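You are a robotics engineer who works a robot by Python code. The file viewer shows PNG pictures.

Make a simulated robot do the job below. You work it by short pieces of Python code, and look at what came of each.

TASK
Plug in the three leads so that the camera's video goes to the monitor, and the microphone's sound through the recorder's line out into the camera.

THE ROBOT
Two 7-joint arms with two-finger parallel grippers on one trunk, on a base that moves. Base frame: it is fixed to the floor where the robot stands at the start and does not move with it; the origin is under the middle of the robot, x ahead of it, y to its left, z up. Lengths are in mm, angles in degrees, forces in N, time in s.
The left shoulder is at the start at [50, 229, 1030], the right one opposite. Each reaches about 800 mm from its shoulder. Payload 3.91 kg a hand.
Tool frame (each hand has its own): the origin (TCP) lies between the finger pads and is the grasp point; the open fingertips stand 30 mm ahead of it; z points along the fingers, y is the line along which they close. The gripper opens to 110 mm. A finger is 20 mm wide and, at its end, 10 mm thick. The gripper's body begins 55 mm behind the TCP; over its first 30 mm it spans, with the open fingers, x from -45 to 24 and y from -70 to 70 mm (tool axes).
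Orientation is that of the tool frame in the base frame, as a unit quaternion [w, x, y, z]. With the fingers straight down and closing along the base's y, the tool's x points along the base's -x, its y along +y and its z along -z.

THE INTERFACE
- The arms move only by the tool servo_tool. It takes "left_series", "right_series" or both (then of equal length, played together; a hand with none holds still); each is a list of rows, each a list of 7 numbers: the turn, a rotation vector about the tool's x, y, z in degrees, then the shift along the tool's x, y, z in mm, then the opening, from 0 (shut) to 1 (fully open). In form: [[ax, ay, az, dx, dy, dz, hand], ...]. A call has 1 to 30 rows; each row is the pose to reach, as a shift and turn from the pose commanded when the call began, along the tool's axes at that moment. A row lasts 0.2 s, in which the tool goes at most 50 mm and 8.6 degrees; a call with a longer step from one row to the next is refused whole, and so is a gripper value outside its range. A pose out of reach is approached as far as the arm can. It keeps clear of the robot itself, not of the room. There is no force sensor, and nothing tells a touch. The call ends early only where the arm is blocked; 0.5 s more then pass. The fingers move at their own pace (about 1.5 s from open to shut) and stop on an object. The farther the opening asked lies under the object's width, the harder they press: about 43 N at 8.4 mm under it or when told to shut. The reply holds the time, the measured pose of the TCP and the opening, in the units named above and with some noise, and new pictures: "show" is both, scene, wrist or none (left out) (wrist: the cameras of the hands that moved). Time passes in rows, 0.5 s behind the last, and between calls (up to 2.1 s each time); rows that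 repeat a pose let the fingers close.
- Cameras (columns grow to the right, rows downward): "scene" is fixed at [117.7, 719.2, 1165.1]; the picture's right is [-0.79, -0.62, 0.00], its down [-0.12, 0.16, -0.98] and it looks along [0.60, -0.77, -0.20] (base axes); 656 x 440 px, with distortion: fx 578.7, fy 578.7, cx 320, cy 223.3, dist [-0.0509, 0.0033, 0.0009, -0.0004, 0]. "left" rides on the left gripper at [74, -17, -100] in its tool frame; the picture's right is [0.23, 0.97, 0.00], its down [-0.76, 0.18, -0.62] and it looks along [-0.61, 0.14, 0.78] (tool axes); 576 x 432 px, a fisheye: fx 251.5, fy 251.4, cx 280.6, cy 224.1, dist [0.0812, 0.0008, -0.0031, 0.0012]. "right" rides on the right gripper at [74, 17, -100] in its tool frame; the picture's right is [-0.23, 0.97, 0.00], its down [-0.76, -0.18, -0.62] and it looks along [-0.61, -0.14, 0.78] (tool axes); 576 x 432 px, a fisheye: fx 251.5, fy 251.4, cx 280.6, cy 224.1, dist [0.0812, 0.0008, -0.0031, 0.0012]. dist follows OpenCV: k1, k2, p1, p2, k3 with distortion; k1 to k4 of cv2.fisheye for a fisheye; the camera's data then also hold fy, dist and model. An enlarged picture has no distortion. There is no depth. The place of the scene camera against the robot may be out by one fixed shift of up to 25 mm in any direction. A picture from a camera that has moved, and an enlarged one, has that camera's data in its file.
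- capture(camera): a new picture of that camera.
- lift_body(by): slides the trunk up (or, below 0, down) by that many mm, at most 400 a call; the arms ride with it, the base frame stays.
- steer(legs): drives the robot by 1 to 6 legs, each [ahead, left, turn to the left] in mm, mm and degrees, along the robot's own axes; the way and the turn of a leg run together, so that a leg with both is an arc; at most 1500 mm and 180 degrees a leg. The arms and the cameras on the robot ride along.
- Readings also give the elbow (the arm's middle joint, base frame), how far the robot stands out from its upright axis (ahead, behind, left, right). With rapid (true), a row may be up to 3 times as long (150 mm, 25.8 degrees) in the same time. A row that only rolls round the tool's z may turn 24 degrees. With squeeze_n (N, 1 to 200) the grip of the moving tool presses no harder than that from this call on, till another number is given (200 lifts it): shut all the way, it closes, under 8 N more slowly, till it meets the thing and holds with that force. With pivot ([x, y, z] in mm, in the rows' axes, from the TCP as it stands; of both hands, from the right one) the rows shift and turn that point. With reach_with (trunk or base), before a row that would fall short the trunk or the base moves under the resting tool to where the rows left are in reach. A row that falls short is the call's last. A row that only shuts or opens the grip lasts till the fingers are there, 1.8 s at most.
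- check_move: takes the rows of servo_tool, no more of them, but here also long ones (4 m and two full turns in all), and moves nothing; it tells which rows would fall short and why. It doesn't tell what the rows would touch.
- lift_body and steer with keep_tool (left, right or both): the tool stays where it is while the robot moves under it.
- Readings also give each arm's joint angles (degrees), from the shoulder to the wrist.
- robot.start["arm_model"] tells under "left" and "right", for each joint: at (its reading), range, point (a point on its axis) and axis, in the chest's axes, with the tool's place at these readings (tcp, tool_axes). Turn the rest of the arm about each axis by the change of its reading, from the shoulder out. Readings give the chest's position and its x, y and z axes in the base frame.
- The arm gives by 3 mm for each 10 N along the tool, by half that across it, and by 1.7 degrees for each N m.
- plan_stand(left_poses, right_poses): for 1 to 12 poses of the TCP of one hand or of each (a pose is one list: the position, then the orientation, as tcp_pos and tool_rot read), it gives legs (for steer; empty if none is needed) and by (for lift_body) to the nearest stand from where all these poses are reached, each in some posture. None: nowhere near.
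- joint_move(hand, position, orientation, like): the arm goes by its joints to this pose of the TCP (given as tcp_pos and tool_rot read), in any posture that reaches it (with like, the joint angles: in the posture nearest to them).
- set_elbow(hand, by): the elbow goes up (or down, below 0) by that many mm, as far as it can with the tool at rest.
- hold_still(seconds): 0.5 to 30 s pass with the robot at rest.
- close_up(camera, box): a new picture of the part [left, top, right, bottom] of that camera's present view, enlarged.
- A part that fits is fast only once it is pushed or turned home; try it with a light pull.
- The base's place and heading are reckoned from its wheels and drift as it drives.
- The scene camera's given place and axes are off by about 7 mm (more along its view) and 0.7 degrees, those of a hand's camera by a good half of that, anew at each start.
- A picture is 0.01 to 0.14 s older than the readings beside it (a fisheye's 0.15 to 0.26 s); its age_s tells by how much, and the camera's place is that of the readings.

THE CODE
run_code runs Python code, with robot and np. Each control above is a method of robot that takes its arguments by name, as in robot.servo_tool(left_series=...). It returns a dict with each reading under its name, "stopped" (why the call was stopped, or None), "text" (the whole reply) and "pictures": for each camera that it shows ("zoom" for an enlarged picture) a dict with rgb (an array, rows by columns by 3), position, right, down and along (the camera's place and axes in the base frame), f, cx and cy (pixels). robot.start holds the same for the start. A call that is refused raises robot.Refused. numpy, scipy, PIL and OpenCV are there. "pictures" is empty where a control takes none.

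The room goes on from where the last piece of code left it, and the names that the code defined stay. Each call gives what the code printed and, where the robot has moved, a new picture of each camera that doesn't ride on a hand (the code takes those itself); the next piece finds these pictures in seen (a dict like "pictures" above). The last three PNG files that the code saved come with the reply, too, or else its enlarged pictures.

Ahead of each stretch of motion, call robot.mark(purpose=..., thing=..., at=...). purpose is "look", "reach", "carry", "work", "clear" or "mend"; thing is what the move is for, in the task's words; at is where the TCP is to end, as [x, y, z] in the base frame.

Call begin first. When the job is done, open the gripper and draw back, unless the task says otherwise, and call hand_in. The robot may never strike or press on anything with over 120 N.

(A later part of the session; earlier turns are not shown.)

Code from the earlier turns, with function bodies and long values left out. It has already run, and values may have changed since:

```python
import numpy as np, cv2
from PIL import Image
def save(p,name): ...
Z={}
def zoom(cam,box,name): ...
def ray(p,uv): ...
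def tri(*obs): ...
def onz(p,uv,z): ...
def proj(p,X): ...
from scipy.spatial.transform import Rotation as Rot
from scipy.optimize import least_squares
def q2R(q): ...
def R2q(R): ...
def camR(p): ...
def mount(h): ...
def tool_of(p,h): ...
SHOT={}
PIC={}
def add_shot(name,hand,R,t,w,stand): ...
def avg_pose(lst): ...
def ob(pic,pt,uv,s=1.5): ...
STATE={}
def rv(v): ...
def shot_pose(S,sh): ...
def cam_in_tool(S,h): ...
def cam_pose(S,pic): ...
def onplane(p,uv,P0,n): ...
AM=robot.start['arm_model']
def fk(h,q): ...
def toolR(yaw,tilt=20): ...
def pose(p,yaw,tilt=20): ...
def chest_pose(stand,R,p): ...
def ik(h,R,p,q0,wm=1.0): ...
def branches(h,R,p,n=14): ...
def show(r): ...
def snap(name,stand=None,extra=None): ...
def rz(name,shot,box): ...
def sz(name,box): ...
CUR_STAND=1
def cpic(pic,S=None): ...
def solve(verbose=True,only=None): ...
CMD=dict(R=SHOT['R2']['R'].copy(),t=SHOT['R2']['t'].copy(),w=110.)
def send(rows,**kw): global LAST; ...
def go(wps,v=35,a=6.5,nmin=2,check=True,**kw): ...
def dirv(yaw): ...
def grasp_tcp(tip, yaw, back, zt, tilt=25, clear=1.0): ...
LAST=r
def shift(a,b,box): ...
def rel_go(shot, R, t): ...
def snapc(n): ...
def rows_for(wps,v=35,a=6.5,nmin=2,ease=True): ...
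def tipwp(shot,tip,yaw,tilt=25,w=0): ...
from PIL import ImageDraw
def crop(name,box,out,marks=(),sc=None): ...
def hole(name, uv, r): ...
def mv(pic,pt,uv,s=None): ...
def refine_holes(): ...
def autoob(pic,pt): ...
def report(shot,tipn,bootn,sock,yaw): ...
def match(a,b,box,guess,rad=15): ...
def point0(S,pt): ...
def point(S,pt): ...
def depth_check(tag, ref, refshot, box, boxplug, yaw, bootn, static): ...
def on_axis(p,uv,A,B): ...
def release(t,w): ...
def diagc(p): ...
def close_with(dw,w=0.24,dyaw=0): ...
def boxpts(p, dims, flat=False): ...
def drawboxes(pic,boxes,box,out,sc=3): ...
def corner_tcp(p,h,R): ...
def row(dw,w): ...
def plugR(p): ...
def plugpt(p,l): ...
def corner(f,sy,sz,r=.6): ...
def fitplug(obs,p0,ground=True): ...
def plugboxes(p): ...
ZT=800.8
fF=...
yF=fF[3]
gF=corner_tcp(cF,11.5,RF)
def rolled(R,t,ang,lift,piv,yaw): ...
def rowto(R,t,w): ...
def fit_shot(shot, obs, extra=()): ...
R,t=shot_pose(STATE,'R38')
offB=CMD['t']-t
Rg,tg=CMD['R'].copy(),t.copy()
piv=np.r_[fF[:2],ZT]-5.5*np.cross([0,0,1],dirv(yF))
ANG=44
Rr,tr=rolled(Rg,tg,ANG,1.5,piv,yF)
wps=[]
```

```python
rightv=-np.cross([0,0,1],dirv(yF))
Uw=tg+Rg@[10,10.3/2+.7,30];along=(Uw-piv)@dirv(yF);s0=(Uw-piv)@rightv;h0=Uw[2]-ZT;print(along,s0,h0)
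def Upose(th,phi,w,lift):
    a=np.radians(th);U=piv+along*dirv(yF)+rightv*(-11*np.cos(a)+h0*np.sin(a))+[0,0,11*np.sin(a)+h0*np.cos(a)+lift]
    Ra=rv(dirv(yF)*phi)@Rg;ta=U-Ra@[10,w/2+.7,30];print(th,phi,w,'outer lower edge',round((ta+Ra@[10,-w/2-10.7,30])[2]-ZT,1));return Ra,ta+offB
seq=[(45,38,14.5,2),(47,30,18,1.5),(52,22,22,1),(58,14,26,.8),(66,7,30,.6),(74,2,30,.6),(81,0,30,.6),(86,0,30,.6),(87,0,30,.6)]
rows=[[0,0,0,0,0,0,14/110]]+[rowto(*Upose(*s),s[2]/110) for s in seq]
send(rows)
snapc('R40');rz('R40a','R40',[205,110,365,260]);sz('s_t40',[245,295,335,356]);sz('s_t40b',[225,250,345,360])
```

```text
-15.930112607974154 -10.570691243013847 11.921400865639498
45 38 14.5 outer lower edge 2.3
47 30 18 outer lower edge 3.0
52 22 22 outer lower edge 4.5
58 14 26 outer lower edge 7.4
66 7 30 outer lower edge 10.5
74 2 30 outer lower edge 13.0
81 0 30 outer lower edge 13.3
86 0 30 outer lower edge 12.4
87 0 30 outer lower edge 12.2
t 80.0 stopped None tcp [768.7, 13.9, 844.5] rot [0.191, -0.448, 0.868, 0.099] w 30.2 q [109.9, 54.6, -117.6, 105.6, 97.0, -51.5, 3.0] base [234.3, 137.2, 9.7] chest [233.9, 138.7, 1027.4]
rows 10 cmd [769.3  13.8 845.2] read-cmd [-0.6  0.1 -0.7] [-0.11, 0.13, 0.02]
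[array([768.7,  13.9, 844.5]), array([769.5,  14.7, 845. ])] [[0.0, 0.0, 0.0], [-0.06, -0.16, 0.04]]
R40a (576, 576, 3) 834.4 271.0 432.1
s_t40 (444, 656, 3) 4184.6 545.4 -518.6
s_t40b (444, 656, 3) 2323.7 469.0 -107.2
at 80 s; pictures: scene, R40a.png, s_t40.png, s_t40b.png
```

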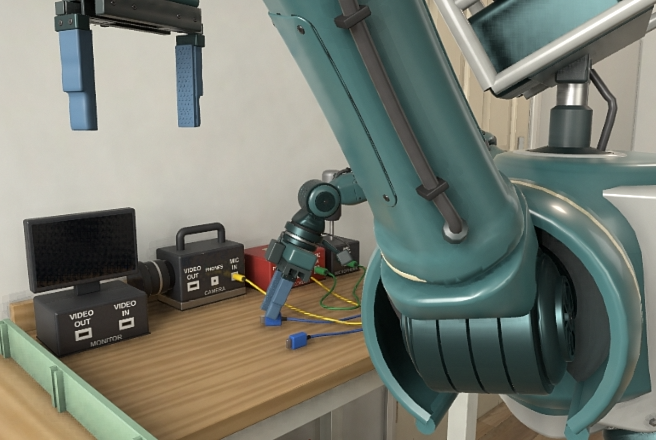

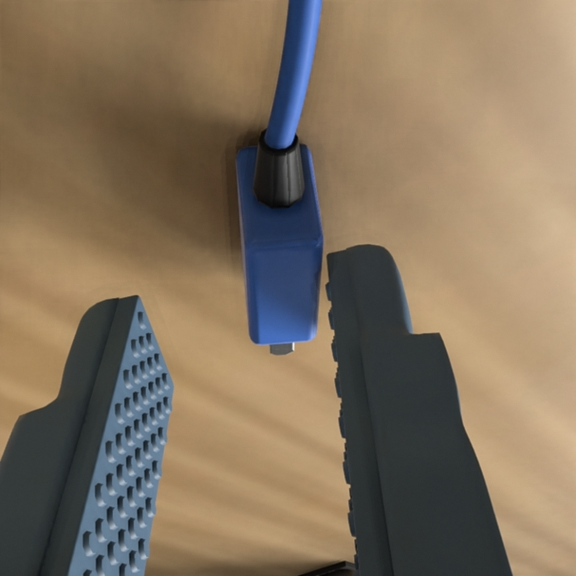

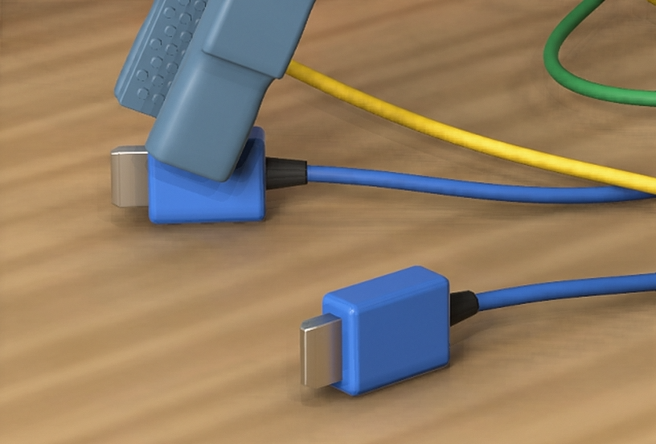

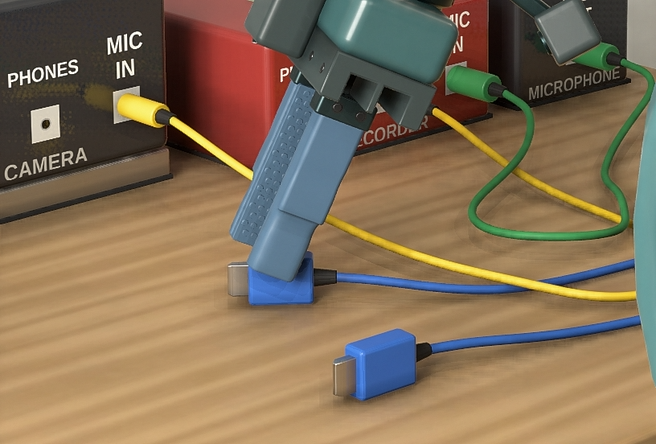

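```python
c=cpic('s_t40')
fF=fitplug([('s_t40',corner(1,1,-1),(151,221),2),('s_t40',corner(0,1,-1),(263,218),2),('s_t40',corner(0,1,1),(264,140),2),('s_t40',corner(0,-1,1),(260,128),3),('s_t40',[9,0,6],(112,149),3)],[770,35,811.3,43,0,0])
fN=fitplug([('s_t40',corner(1,1,-1),(355,393),2),('s_t40',corner(0,1,-1),(448,362),2),('s_t40',corner(0,1,1),(447,279),2),('s_t40',corner(0,-1,1),(419,267),2),('s_t40',corner(1,-1,1),(325,294),2),('s_t40',corner(1,1,1),(355,307),2)],[668,85,811.3,80,0,0])
def leftR(yaw,roll=0,lean=25): return rv(dirv(yaw)*roll)@toolR(yaw+180,lean)
st=(234.3,137.2,9.7,0)
LT=[('pickF',(735,140,838),leftR(80)),('mid',(715,120,890),leftR(50,-45)),('hand',(700,95,915),leftR(20,-90)),('pickN',(672,95,838),leftR(80))]
for q,e,m,el in branches('left',*chest_pose(st,LT[2][2],LT[2][1]),24):
    print('branch',q.round(0),round(m),el.round(0))
    for n,p,R in [LT[1],LT[0],LT[3]]:
        q,e,m,el=ik('left',*chest_pose(st,R,p),q);print('     ',n,q.round(0),round(e,1),round(m),el.round(0))
c=cpic('r2');print('table left edge',onz(c,(545,57),ZT),onz(c,(317,466),ZT))
```

```text
fit [774.4, 33.4, 812.1, 46.2, 1.9, 0.1] res [-0.3, -0.1, -0.0, 0.4, 0.4, -0.2, 0.6, -0.7, -0.7, 0.5, -0.1]
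fit [669.9, 84.3, 811.9, 81.7, 1.4, 0.5] res [-0.2, 0.9, -0.1, 1.0, 0.7, -0.9, -0.3, -0.8, 0.0, 0.0, -0.0, -0.4, -0.2]
branch [  44.    4.  -38.   80.  110.  -67. -155.] 17 [ 275.  237. -214.]
      mid [ 64.  16. -60.  95.  78. -64. -84.] 0.0 39 [ 326.  297. -125.]
      pickF [ 85.   7. -85.  68. 102. -76. -51.] 0.0 30 [359. 247. -28.]
      pickN [ 87.   7. -89.  83. 101. -69. -36.] 0.0 30 [360. 247. -18.]
branch [ 53.  13. -55.  80. -51.  55.  17.] 36 [ 301.  281. -175.]
      mid [ 73.  20. -72.  95. -93.  54.  98.] 0.0 43 [337. 317. -81.]
      pickF [ 87.   7. -89.  68. -74.  73. 129.] 0.0 30 [360. 248. -16.]
      pickN [ 100.    5. -106.   83.  -62.   57.  139.] 0.0 28 [357. 238.  47.]
branch [  99.   12. -126.   80. -136.  -52.  139.] 21 [354. 280.  35.]
      mid [ 129.   -1. -147.   96. -118.  -24.  172.] 6.4 0 [301. 213. 183.]
      pickF [  97.    6. -105.   68.  -57.   64.  124.] 0.0 29 [359. 242.  32.]
      pickN [ 101.    5. -107.   83.  -60.   56.  138.] 0.0 28 [356. 237.  51.]
branch [  87.   18. -107.   80.   19.   45.  -26.] 40 [350. 307. -21.]
      mid [ 101.   20. -108.   95.  -61.   27.   88.] 0.0 39 [343. 317.  53.]
      pickF [ 93.   7. -99.  68. -64.  67. 126.] 0.0 30 [360. 246.  14.]
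      pickN [ 100.    5. -107.   83.  -60.   56.  138.] 0.0 28 [356. 237.  51.]
table left edge [612.3 390.3 800.8] [890.  354.4 800.8]
at 80 s; pictures: none, as the robot has not moved
```

```python
a=robot.capture(camera='left');p=a['pictures']['left'];Z['L1']=p
im=Image.fromarray(p['rgb']).resize((1152,864),Image.BICUBIC);d=ImageDraw.Draw(im)
for z in (0,200,400,600,800,1000):
    u=proj(p,[118,719,z])*2;d.ellipse([u[0]-4,u[1]-4,u[0]+4,u[1]+4],outline='red');d.text((u[0]+6,u[1]),str(z),fill='red')
im.save('c1.png')
print(onz(cpic('R19'),(513,170),0),onz(cpic('R19'),(560,190),0))
print(LAST['left_joint angles'],LAST['left_tcp_pos'],LAST['stands out'])
```

```text
[-1200.6  1300.7    -0. ] [-2496.9  1612.3     0. ]
[-11.4, 144.0, 45.7, 92.2, 145.9, -104.1, 38.4] [537.4, 425.2, 1177.8] [544.0, 295.0, 474.0, 543.0]
at 80 s; pictures: c1.png
```

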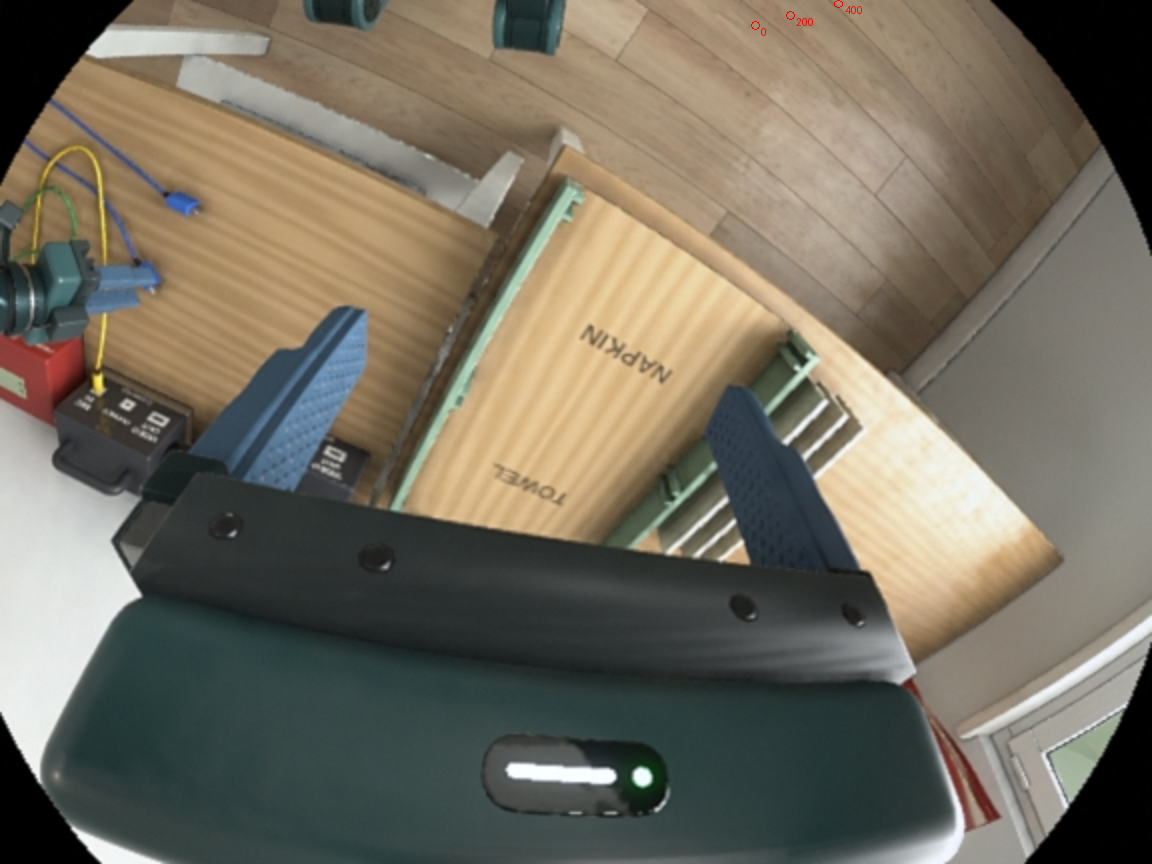

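```python
def leftR2(yaw,roll=0,lean=25): return rv(dirv(yaw)*roll)@toolR(yaw,-lean)
Qs=rv([0,0,9.7]);Cs=np.array([234.3,137.2,1030])
qL=np.array(LAST['left_joint angles'])
def sim(qa,qb):
    out=[]
    for u in np.linspace(0,1,11):
        R,p,pts=fk('left',qa+(qb-qa)*u);out.append(np.r_[Qs@p+Cs,Qs@pts[5]+Cs,Qs@pts[3]+Cs])
    return np.array(out)
for nm,fn in [('cam front',leftR),('cam rear',leftR2)]:
    T=[((650,230,1080),fn(80)),((735,140,838),fn(80)),((725,130,880),fn(65,-22)),((715,120,900),fn(50,-45)),((705,105,910),fn(35,-68)),((700,95,915),fn(20,-90))]
    for q,e,m,el in branches('left',*chest_pose(st,T[1][1],T[1][0]),16):
        if el[2]<-70: continue
        qs,es,ms,els=ik('left',*chest_pose(st,T[0][1],T[0][0]),q)
        s=sim(qL,qs);print(nm,'stage',qs.round(0),round(es,1),'tcp range',s[:,:3].min(0),s[:,:3].max(0),'min wrist z',s[:,5].min().round(),'min elbow z',s[:,8].min().round())
        for p,R in T[1:]:
            q,e,m,el=ik('left',*chest_pose(st,R,p),q);print('       ',q.round(0),round(e,1),round(m),el.round(0))
```

```text
cam front stage [ 127.   25. -102.   85.  -37.   82.  128.] 0.0 tcp range [ 537.5  224.7 1080. ] [ 739.4  823.9 1276.1] min wrist z 1154.0 min elbow z 1011.0
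        [ 87.   7. -90.  68. -73.  73. 129.] 0.0 30 [360. 248. -14.]
        [ 90.  15. -89.  85. -80.  60. 118.] 0.0 38 [355. 288.   3.]
        [ 84.  22. -84.  95. -84.  45.  98.] 0.0 45 [344. 326. -30.]
        [ 72.  23. -76.  94. -65.  36.  56.] 0.0 46 [329. 335. -88.]
        [ 61.  17. -68.  80. -36.  49.   9.] 0.0 40 [ 318.  301. -140.]
cam front stage [118.  25. -88.  85. 132. -88. -45.] 0.0 tcp range [ 484.8  230.  1063.9] [ 655.8  624.9 1195.1] min wrist z 1158.0 min elbow z 1004.0
        [ 88.   7. -90.  68. 107. -73. -52.] 0.0 30 [360. 248. -13.]
        [ 91.  15. -89.  85. 100. -60. -62.] 0.0 38 [355. 288.   3.]
        [ 84.  22. -84.  95.  96. -45. -82.] 0.0 45 [344. 326. -30.]
        [  69.   23.  -72.   94.  111.  -39. -123.] 0.0 46 [ 326.  331. -100.]
        [  44.    5.  -39.   80.  111.  -66. -156.] 0.0 16 [ 278.  242. -211.]
cam rear stage [119.  25. -89.  85. 133. -87. 135.] 0.0 tcp range [ 484.9  230.  1064.6] [ 655.5  624.5 1195.1] min wrist z 1158.0 min elbow z 1004.0
        [ 87.   7. -90.  68. 107. -73. 129.] 0.0 30 [360. 248. -14.]
        [ 90.  15. -89.  85. 100. -60. 118.] 0.0 38 [355. 288.   3.]
        [ 84.  22. -84.  95.  96. -46.  98.] 0.0 45 [344. 326. -30.]
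        [ 69.  23. -73.  94. 111. -39.  57.] 0.0 46 [326. 332. -99.]
        [ 52.  12. -53.  80. 126. -57.  18.] 0.0 35 [ 298.  276. -181.]
cam rear stage [ 131.   24. -108.   85.  -33.   80.  -55.] 0.0 tcp range [ 537.5  217.9 1080. ] [ 747.7  823.3 1273.7] min wrist z 1152.0 min elbow z 1013.0
        [  99.    5. -109.   68.  -53.   62.  -58.] 0.0 28 [357. 238.  44.]
        [ 97.  14. -98.  85. -71.  53. -64.] 0.0 37 [353. 286.  37.]
        [ 91.  22. -93.  95. -76.  38. -84.] 0.0 45 [345. 327.   5.]
        [  75.   24.  -80.   94.  -61.   33. -127.] 0.0 45 [332. 338. -73.]
        [  46.    7.  -43.   80.  -64.   63. -157.] 0.0 15 [ 284.  254. -202.]
cam rear stage [ 126.   25. -101.   85.  -39.   82.  -51.] 0.0 tcp range [ 537.5  226.6 1080. ] [ 737.   823.9 1276.7] min wrist z 1155.0 min elbow z 1010.0
        [ 88.   7. -90.  68. -73.  73. -52.] 0.0 30 [360. 248. -13.]
        [ 91.  15. -89.  85. -80.  60. -62.] 0.0 38 [355. 288.   4.]
        [ 84.  22. -84.  95. -84.  45. -82.] 0.0 45 [344. 326. -29.]
        [  70.   23.  -74.   94.  -67.   37. -123.] 0.0 46 [327. 333. -93.]
        [  44.    5.  -40.   80.  -68.   66. -156.] 0.0 16 [ 278.  243. -210.]
at 80 s; pictures: none, as the robot has not moved
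```

```python
def follow(h,q,poses,n=6):
    out=[];rg=np.array(AM[h]['range'])
    for (p0,R0),(p1,R1) in zip(poses[:-1],poses[1:]):
        w=Rot.from_matrix(R1@R0.T).as_rotvec()
        for u in np.linspace(0,1,n+1)[1:]:
            Rt,pt=chest_pose(st,Rot.from_rotvec(w*u).as_matrix()@R0,np.array(p0)+(np.array(p1)-np.array(p0))*u)
            for it in range(3):
                f=lambda q:(lambda R,p,_:np.r_[p-pt,np.degrees(Rot.from_matrix(R@Rt.T).as_rotvec())*3])(*fk(h,q))
                f0=f(q);J=np.array([(f(q+np.eye(7)[i]*.01)-f0)/.01 for i in range(7)]).T;q=q-np.linalg.pinv(J)@f0
        out.append((q.round(0),round(np.minimum(q-rg[:,0],rg[:,1]-q).min()),(Qs@fk(h,q)[2][3]+Cs).round(0)))
    return out
for nm,fn,qa in [('front A',leftR,[94,6,-100,68,116,-66,-55]),('rear A',leftR2,[94,6,-100,68,116,-66,125])]:
    for yh in (80,60,45):
        T=[((735,140,838),fn(80)),((728,130,900),fn(80+(yh-80)*.4,-25)),((720,115,935),fn(80+(yh-80)*.8,-60)),((715,105,940),fn(yh,-90))]
        q=ik('left',*chest_pose(st,T[0][1],T[0][0]),np.array(qa,float))[0];print(nm,yh)
        for o in follow('left',q,T): print('     ',*o)
```

```text
front A 80
      [ 98.  16. -95.  92.  91. -53. -37.] 39 [ 530.  488. 1069.]
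      [ 95.  21. -97. 112.  34. -45.  -5.] 32 [ 521.  511. 1055.]
      [ 77.  21. -95. 115. -18. -50.   4.] 29 [514. 510. 962.]
front A 60
      [ 95.  16. -92.  89.  97. -55. -51.] 39 [ 532.  488. 1056.]
      [ 90.  25. -92. 107.  57. -30. -39.] 37 [ 511.  532. 1031.]
      [ 62.  26. -75. 109.  12. -16. -36.] 35 [478. 529. 899.]
front A 45
      [ 93.  16. -90.  87. 100. -57. -60.] 39 [ 533.  487. 1048.]
      [ 85.  26. -85. 101.  87. -30. -78.] 43 [ 509.  534. 1004.]
      [  58.   24.  -66.  100.  109.  -18. -135.] 37 [474. 521. 883.]
rear A 80
      [ 97.  16. -94.  92.  91. -54. 143.] 29 [ 531.  488. 1065.]
      [ 94.  21. -96. 112.  35. -46. 174.] -2 [ 521.  512. 1050.]
      [ 76.  21. -94. 115. -17. -50. 183.] -11 [513. 511. 957.]
rear A 60
      [ 94.  16. -91.  89.  96. -56. 129.] 39 [ 532.  488. 1053.]
      [ 89.  25. -91. 107.  57. -31. 140.] 32 [ 511.  532. 1026.]
      [ 62.  26. -75. 109.  13. -16. 143.] 29 [477. 529. 897.]
rear A 45
      [ 93.  16. -89.  87.  99. -58. 120.] 39 [ 533.  487. 1044.]
      [ 84.  25. -84. 101.  87. -31. 102.] 43 [ 508.  533. 1001.]
      [ 58.  24. -66. 100. 108. -18.  45.] 44 [474. 520. 882.]
at 80 s; pictures: none, as the robot has not moved
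```

```python
ZT=801.0
t=CMD['t']-offB
Rn=toolR(fF[3],25);gF=corner_tcp(fF[:3]-16*dirv(fF[3]),11,Rn);print(gF-t)
robot.mark(purpose='mend',thing="far blue plug, bring it into the left hand's reach",at=(gF+offB).tolist())
r0=rowto(Rn,gF+offB,0.2);send([[x*.6 for x in r0[:6]]+[0.24],r0,r0[:6]+[0]])
dest=np.array([735,128,0.]);Rd=toolR(80,25);gD=corner_tcp(dest-16*dirv(80),11.5,Rd)+offB
t0=CMD['t'].copy()
robot.mark(purpose='carry',thing="far blue plug, into the left hand's reach",at=gD.tolist())
go([(t0+[-4,14,8],toolR(52,25),0),(gD+[3,-14,8],toolR(76,25),0),(gD,Rd,0)],v=28,a=7)
snapc('R41');rz('R41a','R41',[205,110,365,260]);sz('s_t41',[215,305,315,372])
```

```text
[-7.3  2.9 -1. ]
t 81.3 stopped None tcp [763.0, 16.2, 845.0] rot [0.197, -0.383, 0.898, 0.086] w 10.9 q [111.2, 54.5, -118.8, 109.2, 90.6, -51.6, 17.6] base [234.3, 137.2, 9.7] chest [233.8, 138.6, 1027.4]
rows 3 cmd [762.   16.7 844.2] read-cmd [ 1.  -0.5  0.8] [0.02, 0.26, 0.0]
t 83.0 stopped None tcp [731.7, 105.4, 844.8] rot [0.166, -0.628, 0.748, 0.139] w 10.9 q [104.4, 43.3, -110.9, 103.2, 104.8, -52.9, -16.1] base [234.3, 137.2, 9.7] chest [233.4, 137.8, 1028.5]
rows 7 cmd [732.8 106.2 844.7] read-cmd [-1.1 -0.8  0.1] [-0.01, -0.03, 0.02]
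[array([731.7, 105.4, 844.8]), array([733.4, 107.5, 844.7])] [[0.0, 0.0, 0.0], [-0.02, 0.08, -0.01]]
R41a (576, 576, 3) 834.4 271.0 432.1
s_t41 (444, 656, 3) 3776.7 688.2 -532.4
at 83 s; pictures: scene, R41.png, R41a.png, s_t41.png
```

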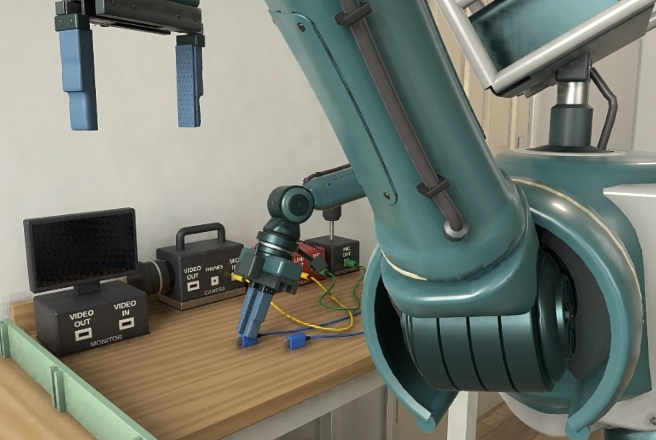

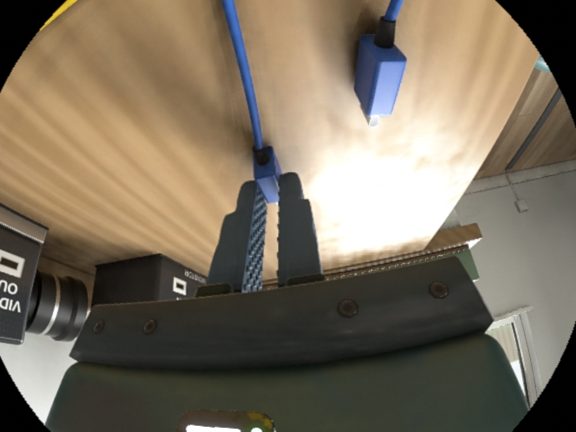

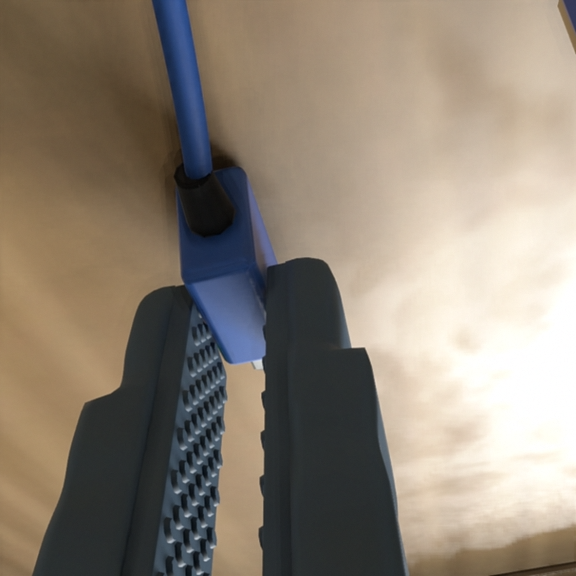

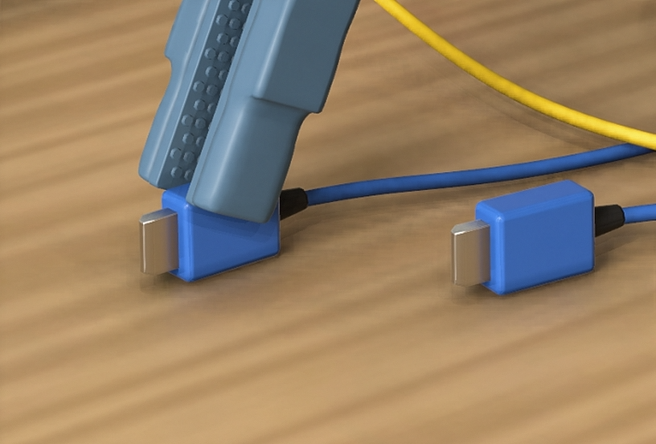

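```python
robot.mark(purpose='clear',thing='far blue plug',at=[750,-20,1000])
t0=CMD['t'].copy()
rows=[[0,0,0,0,0,0,22/110]]+rows_for([(t0+[0,-5,25],CMD['R'],30),((750,-20,1000),toolR(80,25),34)],v=40)
for r_ in rows[1:]: r_[6]=max(r_[6],24/110)
send(rows)
snapc('R42');sz('s_t42',[215,305,315,372]);sz('s_all42',[215,250,385,365])
```

```text
t 85.5 stopped None tcp [749.9, -17.8, 1001.8] rot [0.167, -0.628, 0.747, 0.14] w 33.9 q [120.6, 58.0, -104.3, 96.0, 120.6, -79.0, -32.8] base [234.3, 137.2, 9.7] chest [233.0, 137.4, 1027.0]
rows 10 cmd [ 750.  -20. 1000.] read-cmd [-0.1  2.2  1.8] [0.17, -0.06, 0.1]
[array([ 749.9,  -17.8, 1001.8]), array([ 750.6,  -17.1, 1001.9])] [[0.0, 0.0, 0.0], [-0.17, 0.07, -0.03]]
s_t42 (444, 656, 3) 3776.7 688.2 -532.4
s_all42 (444, 656, 3) 2222.3 405.0 -102.5
at 86 s; pictures: scene, R42.png, s_t42.png, s_all42.png
```

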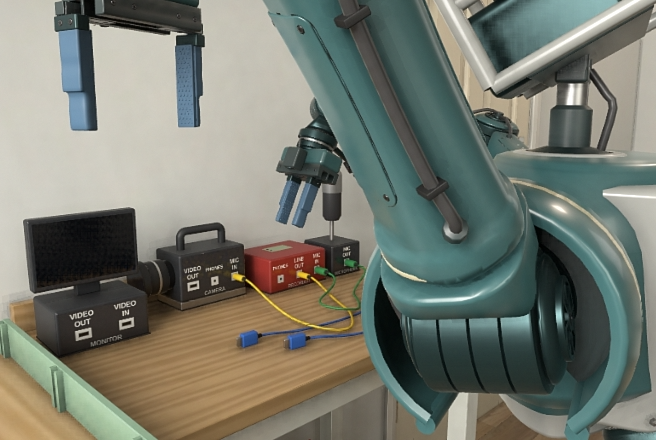

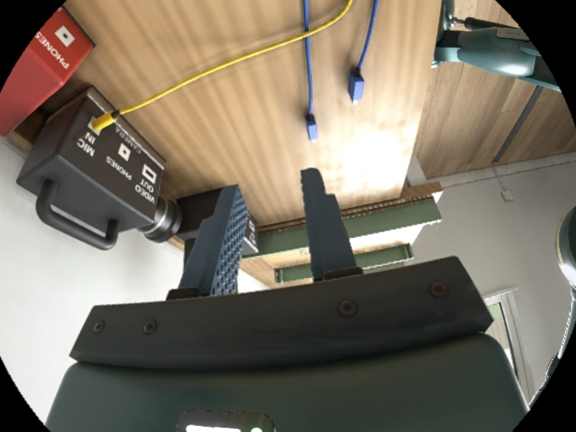

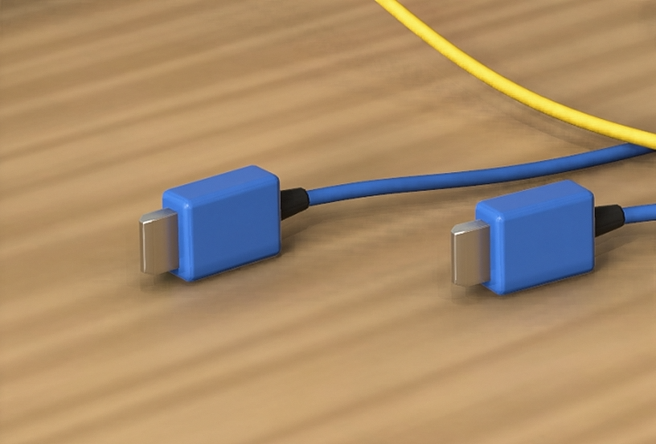

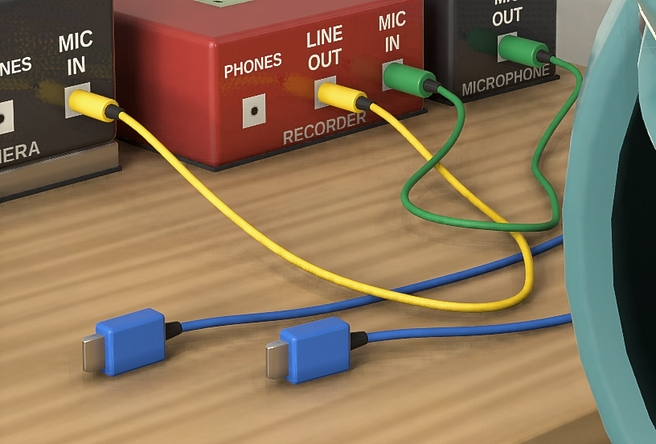

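```python
fF=fitplug([('s_t42',corner(1,1,-1),(189,279),2),('s_t42',corner(0,1,-1),(279,252),2),('s_t42',corner(0,1,1),(278,177),2),('s_t42',corner(0,-1,1),(255,167),2),('s_t42',corner(1,-1,1),(164,191),2),('s_t42',corner(1,1,1),(189,202),2)],[735,128,811.3,80,0,0])
Pst=np.array([715,215,1020.]);Rst=leftR(80)
qs,es,ms,els=ik('left',*chest_pose(st,Rst,Pst),np.array([112,20,-95,80,128,-85,-50.]));print(qs,es,ms,els)
s=sim(qL,qs);print(s.round(0))
robot.mark(purpose='reach',thing='far blue plug, left hand to turn it flat',at=Pst.tolist())
def showL(r): print('t',r['clock'],'stopped',r['stopped'],'L tcp',r['left_tcp_pos'],'rot',r['left_tool_rot'],'w',r['left_grip_width'],'q',r['left_joint angles'],'elbow',r['left_elbow'],'R tcp',r['right_tcp_pos'],'base',r['robot x, y, heading'],'chest',r['chest position'])
try:
    r=robot.joint_move(hand='left',position=Pst.tolist(),orientation=list(map(float,R2q(Rst))),like=qs.tolist());LAST=r;showL(r)
except robot.Refused as e: print('refused',e)
```

```text
fit [734.8, 128.1, 812.2, 81.7, 1.6, 0.3] res [-0.0, 0.9, -0.0, 0.9, 0.5, -0.6, -0.3, -0.9, 0.1, -0.3, -0.2, -0.3, -0.1]
[111.6  17.6 -93.8  72.3 129.  -84.  -53.7] 0.004069559747933298 30.993928812567844 [330.8 303.8 109.7]
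[[ 537.  423. 1181.  538.  423. 1371.  280.  550. 1281.]
 [ 517.  517. 1194.  485.  550. 1378.  220.  596. 1243.]
 [ 498.  593. 1173.  439.  659. 1341.  183.  634. 1185.]
 [ 498.  640. 1128.  422.  736. 1273.  176.  661. 1117.]
 [ 527.  649. 1076.  447.  774. 1194.  199.  678. 1054.]
 [ 578.  619. 1034.  509.  767. 1131.  249.  681. 1007.]
 [ 635.  553. 1013.  589.  716. 1100.  315.  671.  985.]
 [ 682.  464. 1011.  665.  630. 1103.  386.  646.  992.]
 [ 708.  367. 1018.  717.  521. 1130.  448.  607. 1026.]
 [ 716.  279. 1022.  736.  404. 1164.  491.  555. 1078.]
 [ 715.  215. 1020.  729.  294. 1192.  509.  492. 1140.]]
t 90.8 stopped None L tcp [715.2, 215.3, 1020.5] rot [0.139, 0.746, 0.629, -0.167] w 109.9 q [108.2, 17.2, -87.9, 71.6, 124.4, -87.1, -51.6] elbow [515.0, 492.9, 1122.1] R tcp [749.0, -17.8, 1002.0] base [234.3, 137.2, 9.7] chest [234.2, 138.0, 1027.8]
at 91 s; pictures: scene
```

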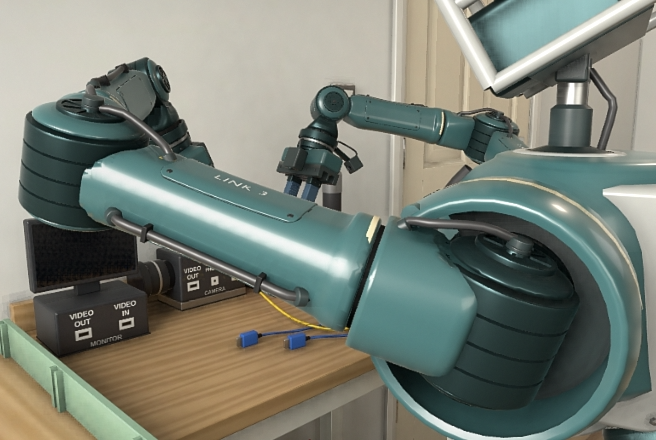

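```python
CMDR=CMD;CMDL=dict(R=Rst.copy(),t=Pst.copy(),w=110.)
def rowsL(wps,**kw):
    global CMD
    CMD=CMDL
    try: return rows_for(wps,**kw)
    finally: CMD=CMDR
def apply_row(C,e):
    e=np.array(e);C['t']=C['t']+C['R']@e[3:6];C['R']=C['R']@rv(e[:3]);C['w']=e[6]*110
def sendL(rows,right=None,**kw):
    global LAST
    if right is None: r=robot.servo_tool(left_series=rows,**kw)
    else: r=robot.servo_tool(left_series=rows,right_series=right,**kw);apply_row(CMDR,right[-1])
    LAST=r;apply_row(CMDL,rows[-1]);showL(r)
    print('rows',len(rows),'cmd',CMDL['t'],'read-cmd',np.array(r['left_tcp_pos'])-CMDL['t'],np.degrees(Rot.from_matrix(q2R(r['left_tool_rot'])@CMDL['R'].T).as_rotvec()).round(2).tolist())
    if r['stopped'] or 'short' in r['text']: print(r['text'])
def snapL(name):
    p=robot.capture(camera='left')['pictures']['left'];Z[name]=p;save(p,name+'.png')
    add_shot(name,'left',*avg_pose([(q2R(LAST['left_tool_rot']),np.array(LAST['left_tcp_pos'])),tool_of(p,'left')]),LAST['left_grip_width'],CUR_STAND);PIC[name]=('left',name)
    SHOT[name]['cmd']=(CMDL['R'].copy(),CMDL['t'].copy());SHOT[name]['sig']=[2,2,2,.3,.3,.3];STATE['shot_'+name]=np.zeros(6)
def lz(name,shot,box): zoom('left',box,name);PIC[name]=('left',shot)
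snapL('L2');lz('L2a','L2',[130,90,330,260])
def left_grasp(f,h=3.5):
    R=leftR(f[3]);c=f[:3]+7*dirv(f[3]);return np.array([c[0],c[1],ZT+h])-R@[10,0,30],R
gL,RL_=left_grasp(fF);print(gL)
hov=gL+[0,0,30]+dirv(fF[3])*6
rows=rowsL([(hov,RL_,32)],v=35);print(robot.check_move(left_series=rows)['text'])
robot.mark(purpose='reach',thing='far blue plug, left hand to turn it flat',at=gL.tolist())
sendL(rows)
snapL('L3');lz('L3a','L3',[205,110,365,260]);snapc('R43');rz('R43a','R43',[265,60,385,180])
```

```text
L2a (576, 576, 3) 618.1 443.5 436.7
[736.3 138.6 835.9]
every row is in reach
t 92.7 stopped None L tcp [737.9, 145.0, 868.6] rot [0.139, 0.739, 0.639, -0.163] w 32.7 q [94.9, 7.2, -95.4, 68.5, 115.4, -71.0, -50.8] elbow [546.1, 444.5, 1050.6] R tcp [749.1, -17.9, 1002.0] base [234.3, 137.2, 9.7] chest [234.7, 138.5, 1027.3]
rows 7 cmd [737.2 144.5 865.9] read-cmd [0.7 0.5 2.7] [0.29, 0.12, -0.06]
L3a (576, 576, 3) 834.4 271.0 432.1
[array([ 749.1,  -17.9, 1002. ]), array([ 749.2,  -18. , 1002.3])] [[0.0, 0.0, 0.0], [0.02, 0.06, 0.04]]
R43a (576, 576, 3) 968.9 83.9 747.3
at 93 s; pictures: scene, L3a.png, R43.png, R43a.png
```

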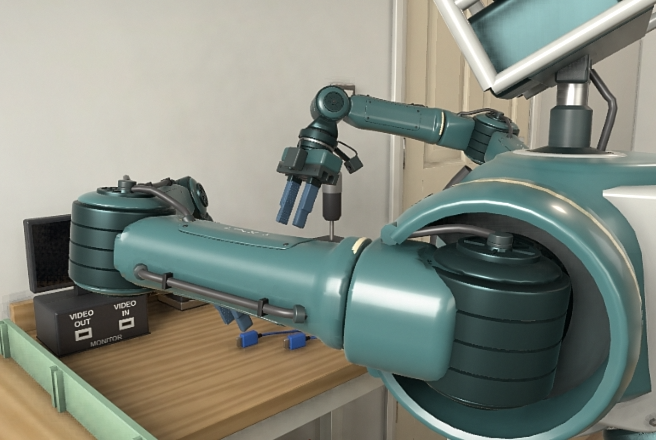

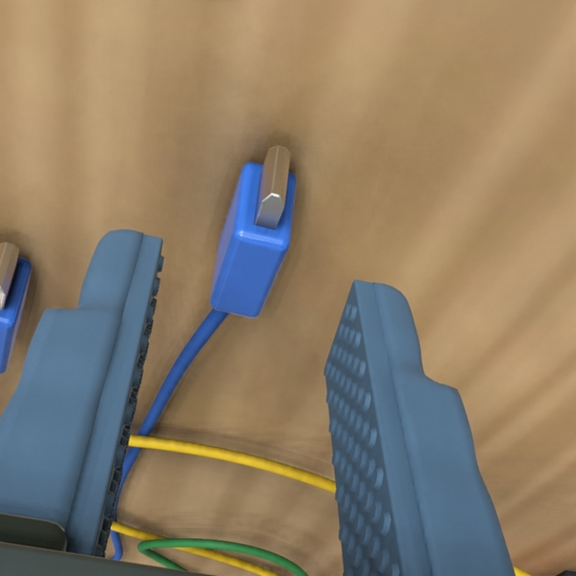

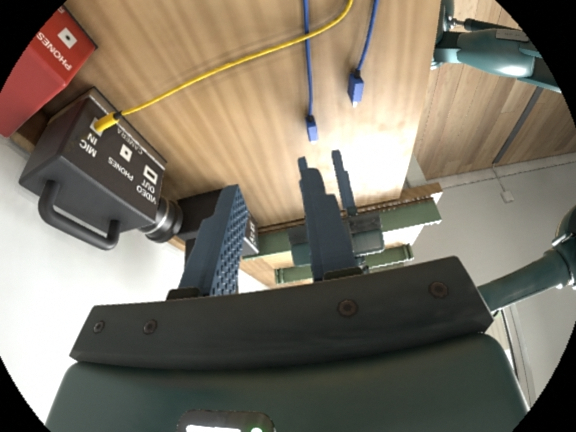

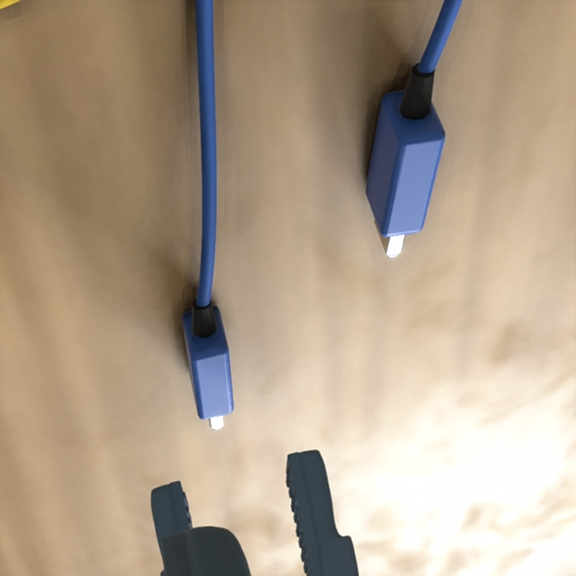

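```python
sz('s_t43',[205,305,305,372])
print(SHOT['L3']['t'],SHOT['L3']['w'])
R,t=shot_pose(STATE,'L3')
for pic in ['s_t43','R43a','L3a']:
    c=cpic(pic);print(pic,{(a,b):proj(c,point(STATE,('F','L3',a,b))).round(0).tolist() for a in(-1,1) for b in(-1,1)})
crop('s_t43',(70,0,420,310),'c1.png',[proj(cpic('s_t43'),point(STATE,('F','L3',a,b))) for a in(-1,1) for b in(-1,1)])
drawboxes('R43a',plugboxes(fF),(130,280,360,540),'c2.png',3)
drawboxes('L3a',plugboxes(fF),(130,120,400,400),'c3.png',3)
```

```text
s_t43 (444, 656, 3) 3776.7 754.1 -532.7
[738.  144.4 868. ] 32.7
s_t43 {(-1, -1): [295.0, 118.0], (-1, 1): [209.0, 82.0], (1, -1): [234.0, 171.0], (1, 1): [149.0, 132.0]}
R43a {(-1, -1): [288.0, 450.0], (-1, 1): [179.0, 476.0], (1, -1): [286.0, 468.0], (1, 1): [184.0, 493.0]}
L3a {(-1, -1): [158.0, 334.0], (-1, 1): [339.0, 369.0], (1, -1): [175.0, 237.0], (1, 1): [370.0, 279.0]}
at 93 s; pictures: c1.png, c2.png, c3.png
```

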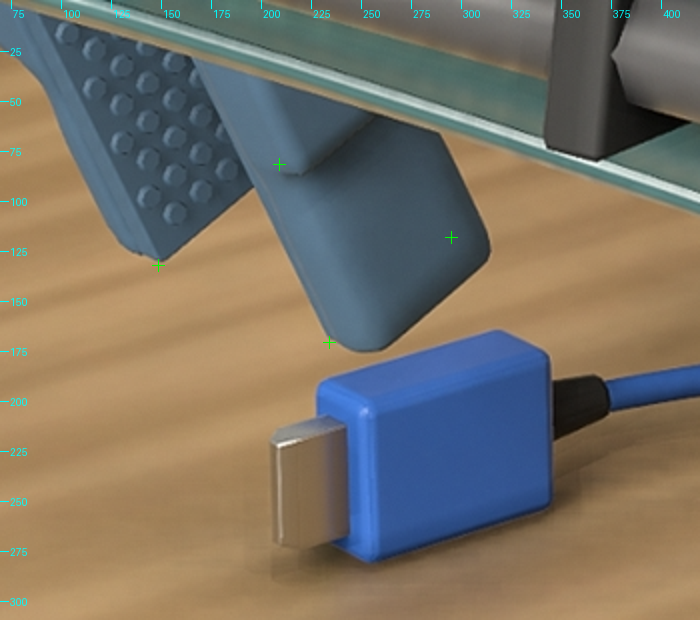

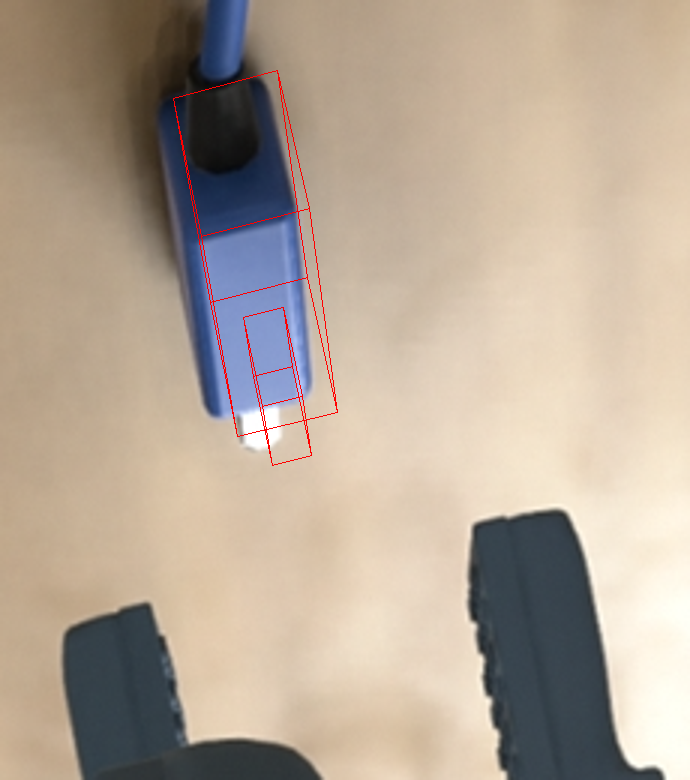

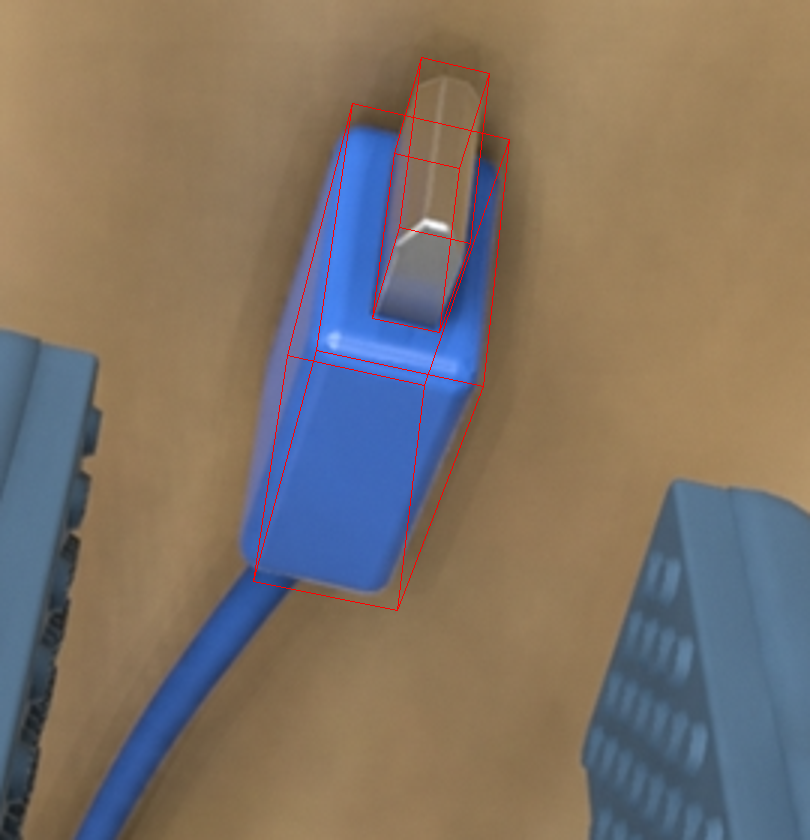

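```python
offL=CMDL['t']-SHOT['L3']['t'];rightv=-np.cross([0,0,1],dirv(fF[3]))
tg=gL+offL+1.9*rightv
rows=rowsL([(tg+[0,0,12]+dirv(fF[3]),RL_,28),(tg,RL_,22)],v=14);rows.append(rows[-1][:6]+[0])
sendL(rows)
snapL('L4');lz('L4a','L4',[205,110,365,260]);snapc('R44');rz('R44a','R44',[265,60,385,180]);sz('s_t44',[205,305,305,372])
```

```text
t 94.4 stopped None L tcp [736.9, 139.3, 834.4] rot [0.141, 0.739, 0.638, -0.164] w 10.6 q [91.8, 6.4, -97.4, 68.2, 113.9, -67.5, -51.6] elbow [548.1, 441.0, 1039.7] R tcp [749.1, -17.9, 1002.0] base [234.3, 137.2, 9.7] chest [234.4, 137.9, 1030.0]
rows 6 cmd [737.4 138.4 833.9] read-cmd [-0.5  0.9  0.5] [0.03, 0.05, -0.12]
L4a (576, 576, 3) 834.4 271.0 432.1
[array([ 749.1,  -17.9, 1002. ]), array([ 749.2,  -18. , 1002.3])] [[0.0, 0.0, 0.0], [0.03, 0.06, 0.03]]
R44a (576, 576, 3) 968.9 83.9 747.3
s_t44 (444, 656, 3) 3776.7 754.1 -532.7
at 94 s; pictures: scene, R44.png, R44a.png, s_t44.png
```

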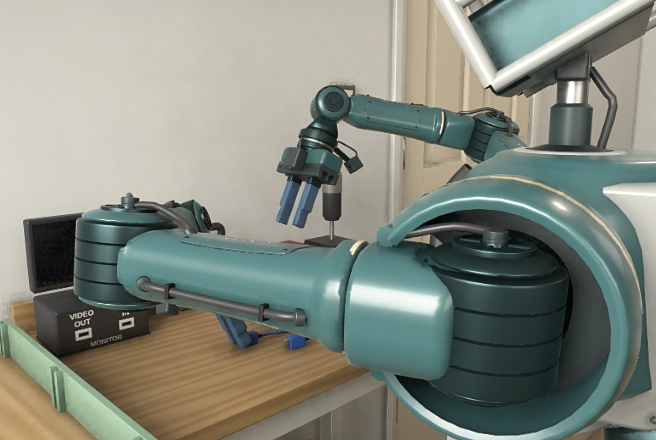

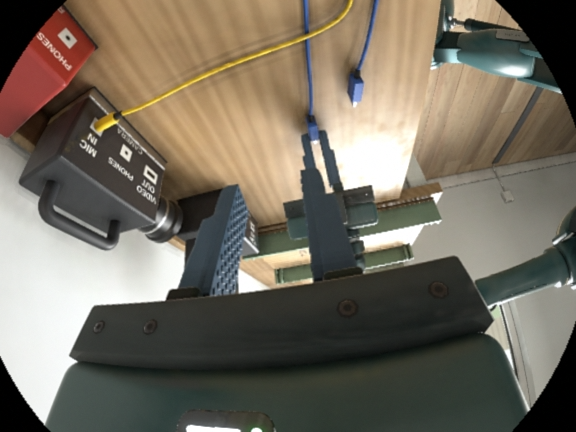

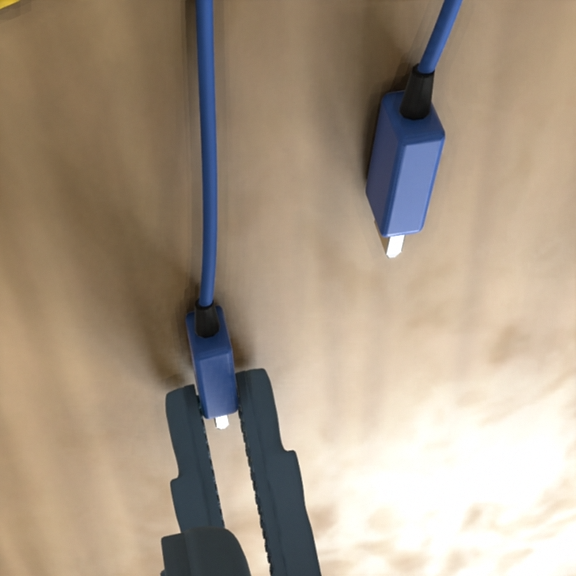

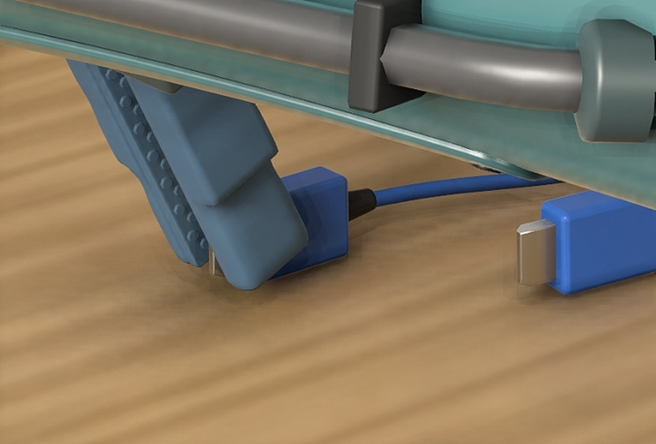

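```python
tL=CMDL['t']-offL;RL0=CMDL['R'].copy()
shoulderL=RL0.T@(fF[:3]+1.0*rightv-tL);shoulderL[1]=0;print('plug shoulder in left tool',shoulderL)
yH=fF[3]
def Lwp(p,roll,w=0):
    R=rv(dirv(yH)*roll)@RL0;return (np.array(p,float)-R@shoulderL+offL,R,w)
HO=np.array([722,108,942.])
wps=[Lwp((734,124,850),-8),Lwp((728,116,905),-42),Lwp(HO,-90)]
rows=rowsL(wps,v=35,a=7.5);print(robot.check_move(left_series=rows)['text'])
q=np.array(LAST['left_joint angles'])
for o in follow('left',q,[(CMDL['t'],CMDL['R'])]+[(w[0],w[1]) for w in wps]): print(*o)
robot.mark(purpose='carry',thing='far blue plug, turn it flat for the hand-over',at=wps[-1][0].tolist())
sendL(rows)
snapL('L5');lz('L5a','L5',[205,110,365,260]);snapc('R45')
```

```text
plug shoulder in left tool [ 0.4  0.  26. ]
every row is in reach
[ 97.  10. -97.  78. 109. -62. -46.] 33 [ 541.  459. 1063.]
[ 107.   19. -105.  107.   66.  -40.  -13.] 37 [ 514.  503. 1111.]
[  84.   23. -103.  120.  -19.  -56.   12.] 24 [516. 520. 997.]
t 97.6 stopped None L tcp [700.0, 122.5, 940.3] rot [0.621, 0.624, 0.337, 0.335] w 10.3 q [83.3, 22.5, -101.6, 119.3, -18.6, -55.8, 11.1] elbow [514.4, 522.1, 992.1] R tcp [749.0, -17.9, 1001.9] base [234.3, 137.2, 9.7] chest [234.3, 137.4, 1030.9]
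rows 15 cmd [699.2 122.  939.9] read-cmd [0.8 0.5 0.4] [0.14, 0.26, -0.0]
L5a (576, 576, 3) 834.4 271.0 432.1
[array([ 749. ,  -17.9, 1001.9]), array([ 749.2,  -18. , 1002.3])] [[0.0, 0.0, 0.0], [0.03, 0.07, 0.04]]
at 98 s; pictures: scene, L5.png, L5a.png, R45.png
```

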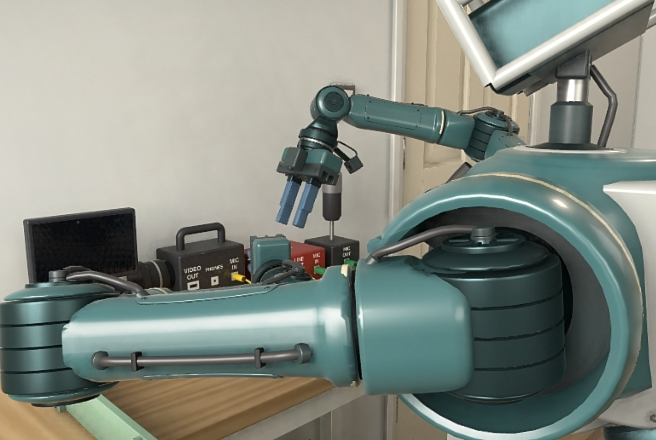

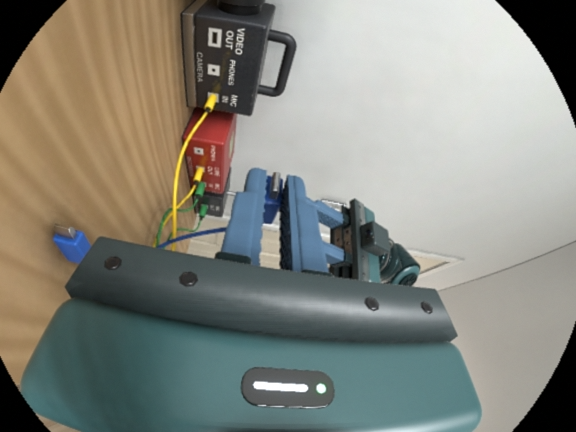

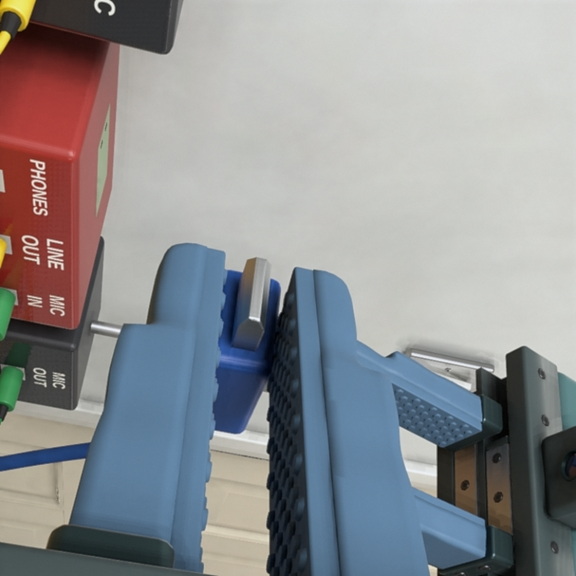

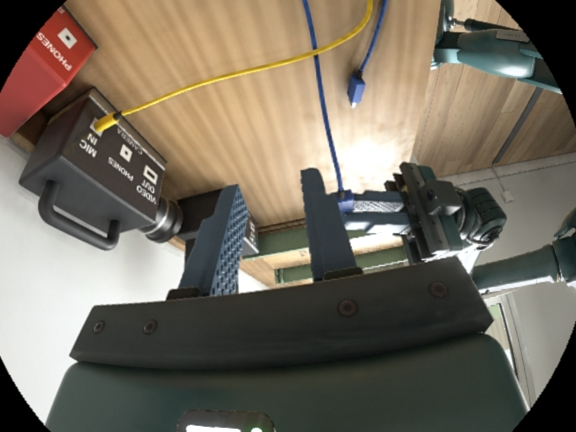

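```python
RH=toolR(yH,25)
def right_take(shoulder,yaw):
    R=toolR(yaw,25);c=np.array(shoulder,float)-16.6*dirv(yaw)+[0,0,-4.8];return c-R[:,2]*30,R
Rl,tl=shot_pose(STATE,'L5');sh=tl+Rl@shoulderL;print(sh)
gR,RH=right_take(sh,yH)
pre=gR-RH[:,2]*26
rows=rows_for([(pre,RH,38)],v=35);print(robot.check_move(right_series=rows)['text'])
robot.mark(purpose='reach',thing='blue plug in the left hand, by its narrow sides',at=gR.tolist())
send(rows)
snapc('R46');rz('R46a','R46',[215,120,365,250]);snapL('L6');lz('L6a','L6',[235,150,355,260])
```

```text
[721.4 107.9 940.4]
every row is in reach
t 99.3 stopped None tcp [714.9, 69.8, 985.5] rot [0.163, -0.637, 0.74, 0.14] w 37.6 q [117.9, 49.9, -102.5, 104.1, 117.5, -71.1, -19.6] base [234.3, 137.2, 9.7] chest [234.3, 137.4, 1030.8]
rows 5 cmd [715.6  68.1 986.4] read-cmd [-0.7  1.7 -0.9] [-0.18, -0.0, -0.28]
[array([714.9,  69.8, 985.5]), array([715.6,  68.9, 985.5])] [[0.0, 0.0, 0.0], [-0.09, 0.08, 0.01]]
R46a (576, 576, 3) 900.6 249.8 441.0
L6a (576, 576, 3) 1160.7 216.8 381.7
at 99 s; pictures: scene, R46a.png, L6.png, L6a.png
```

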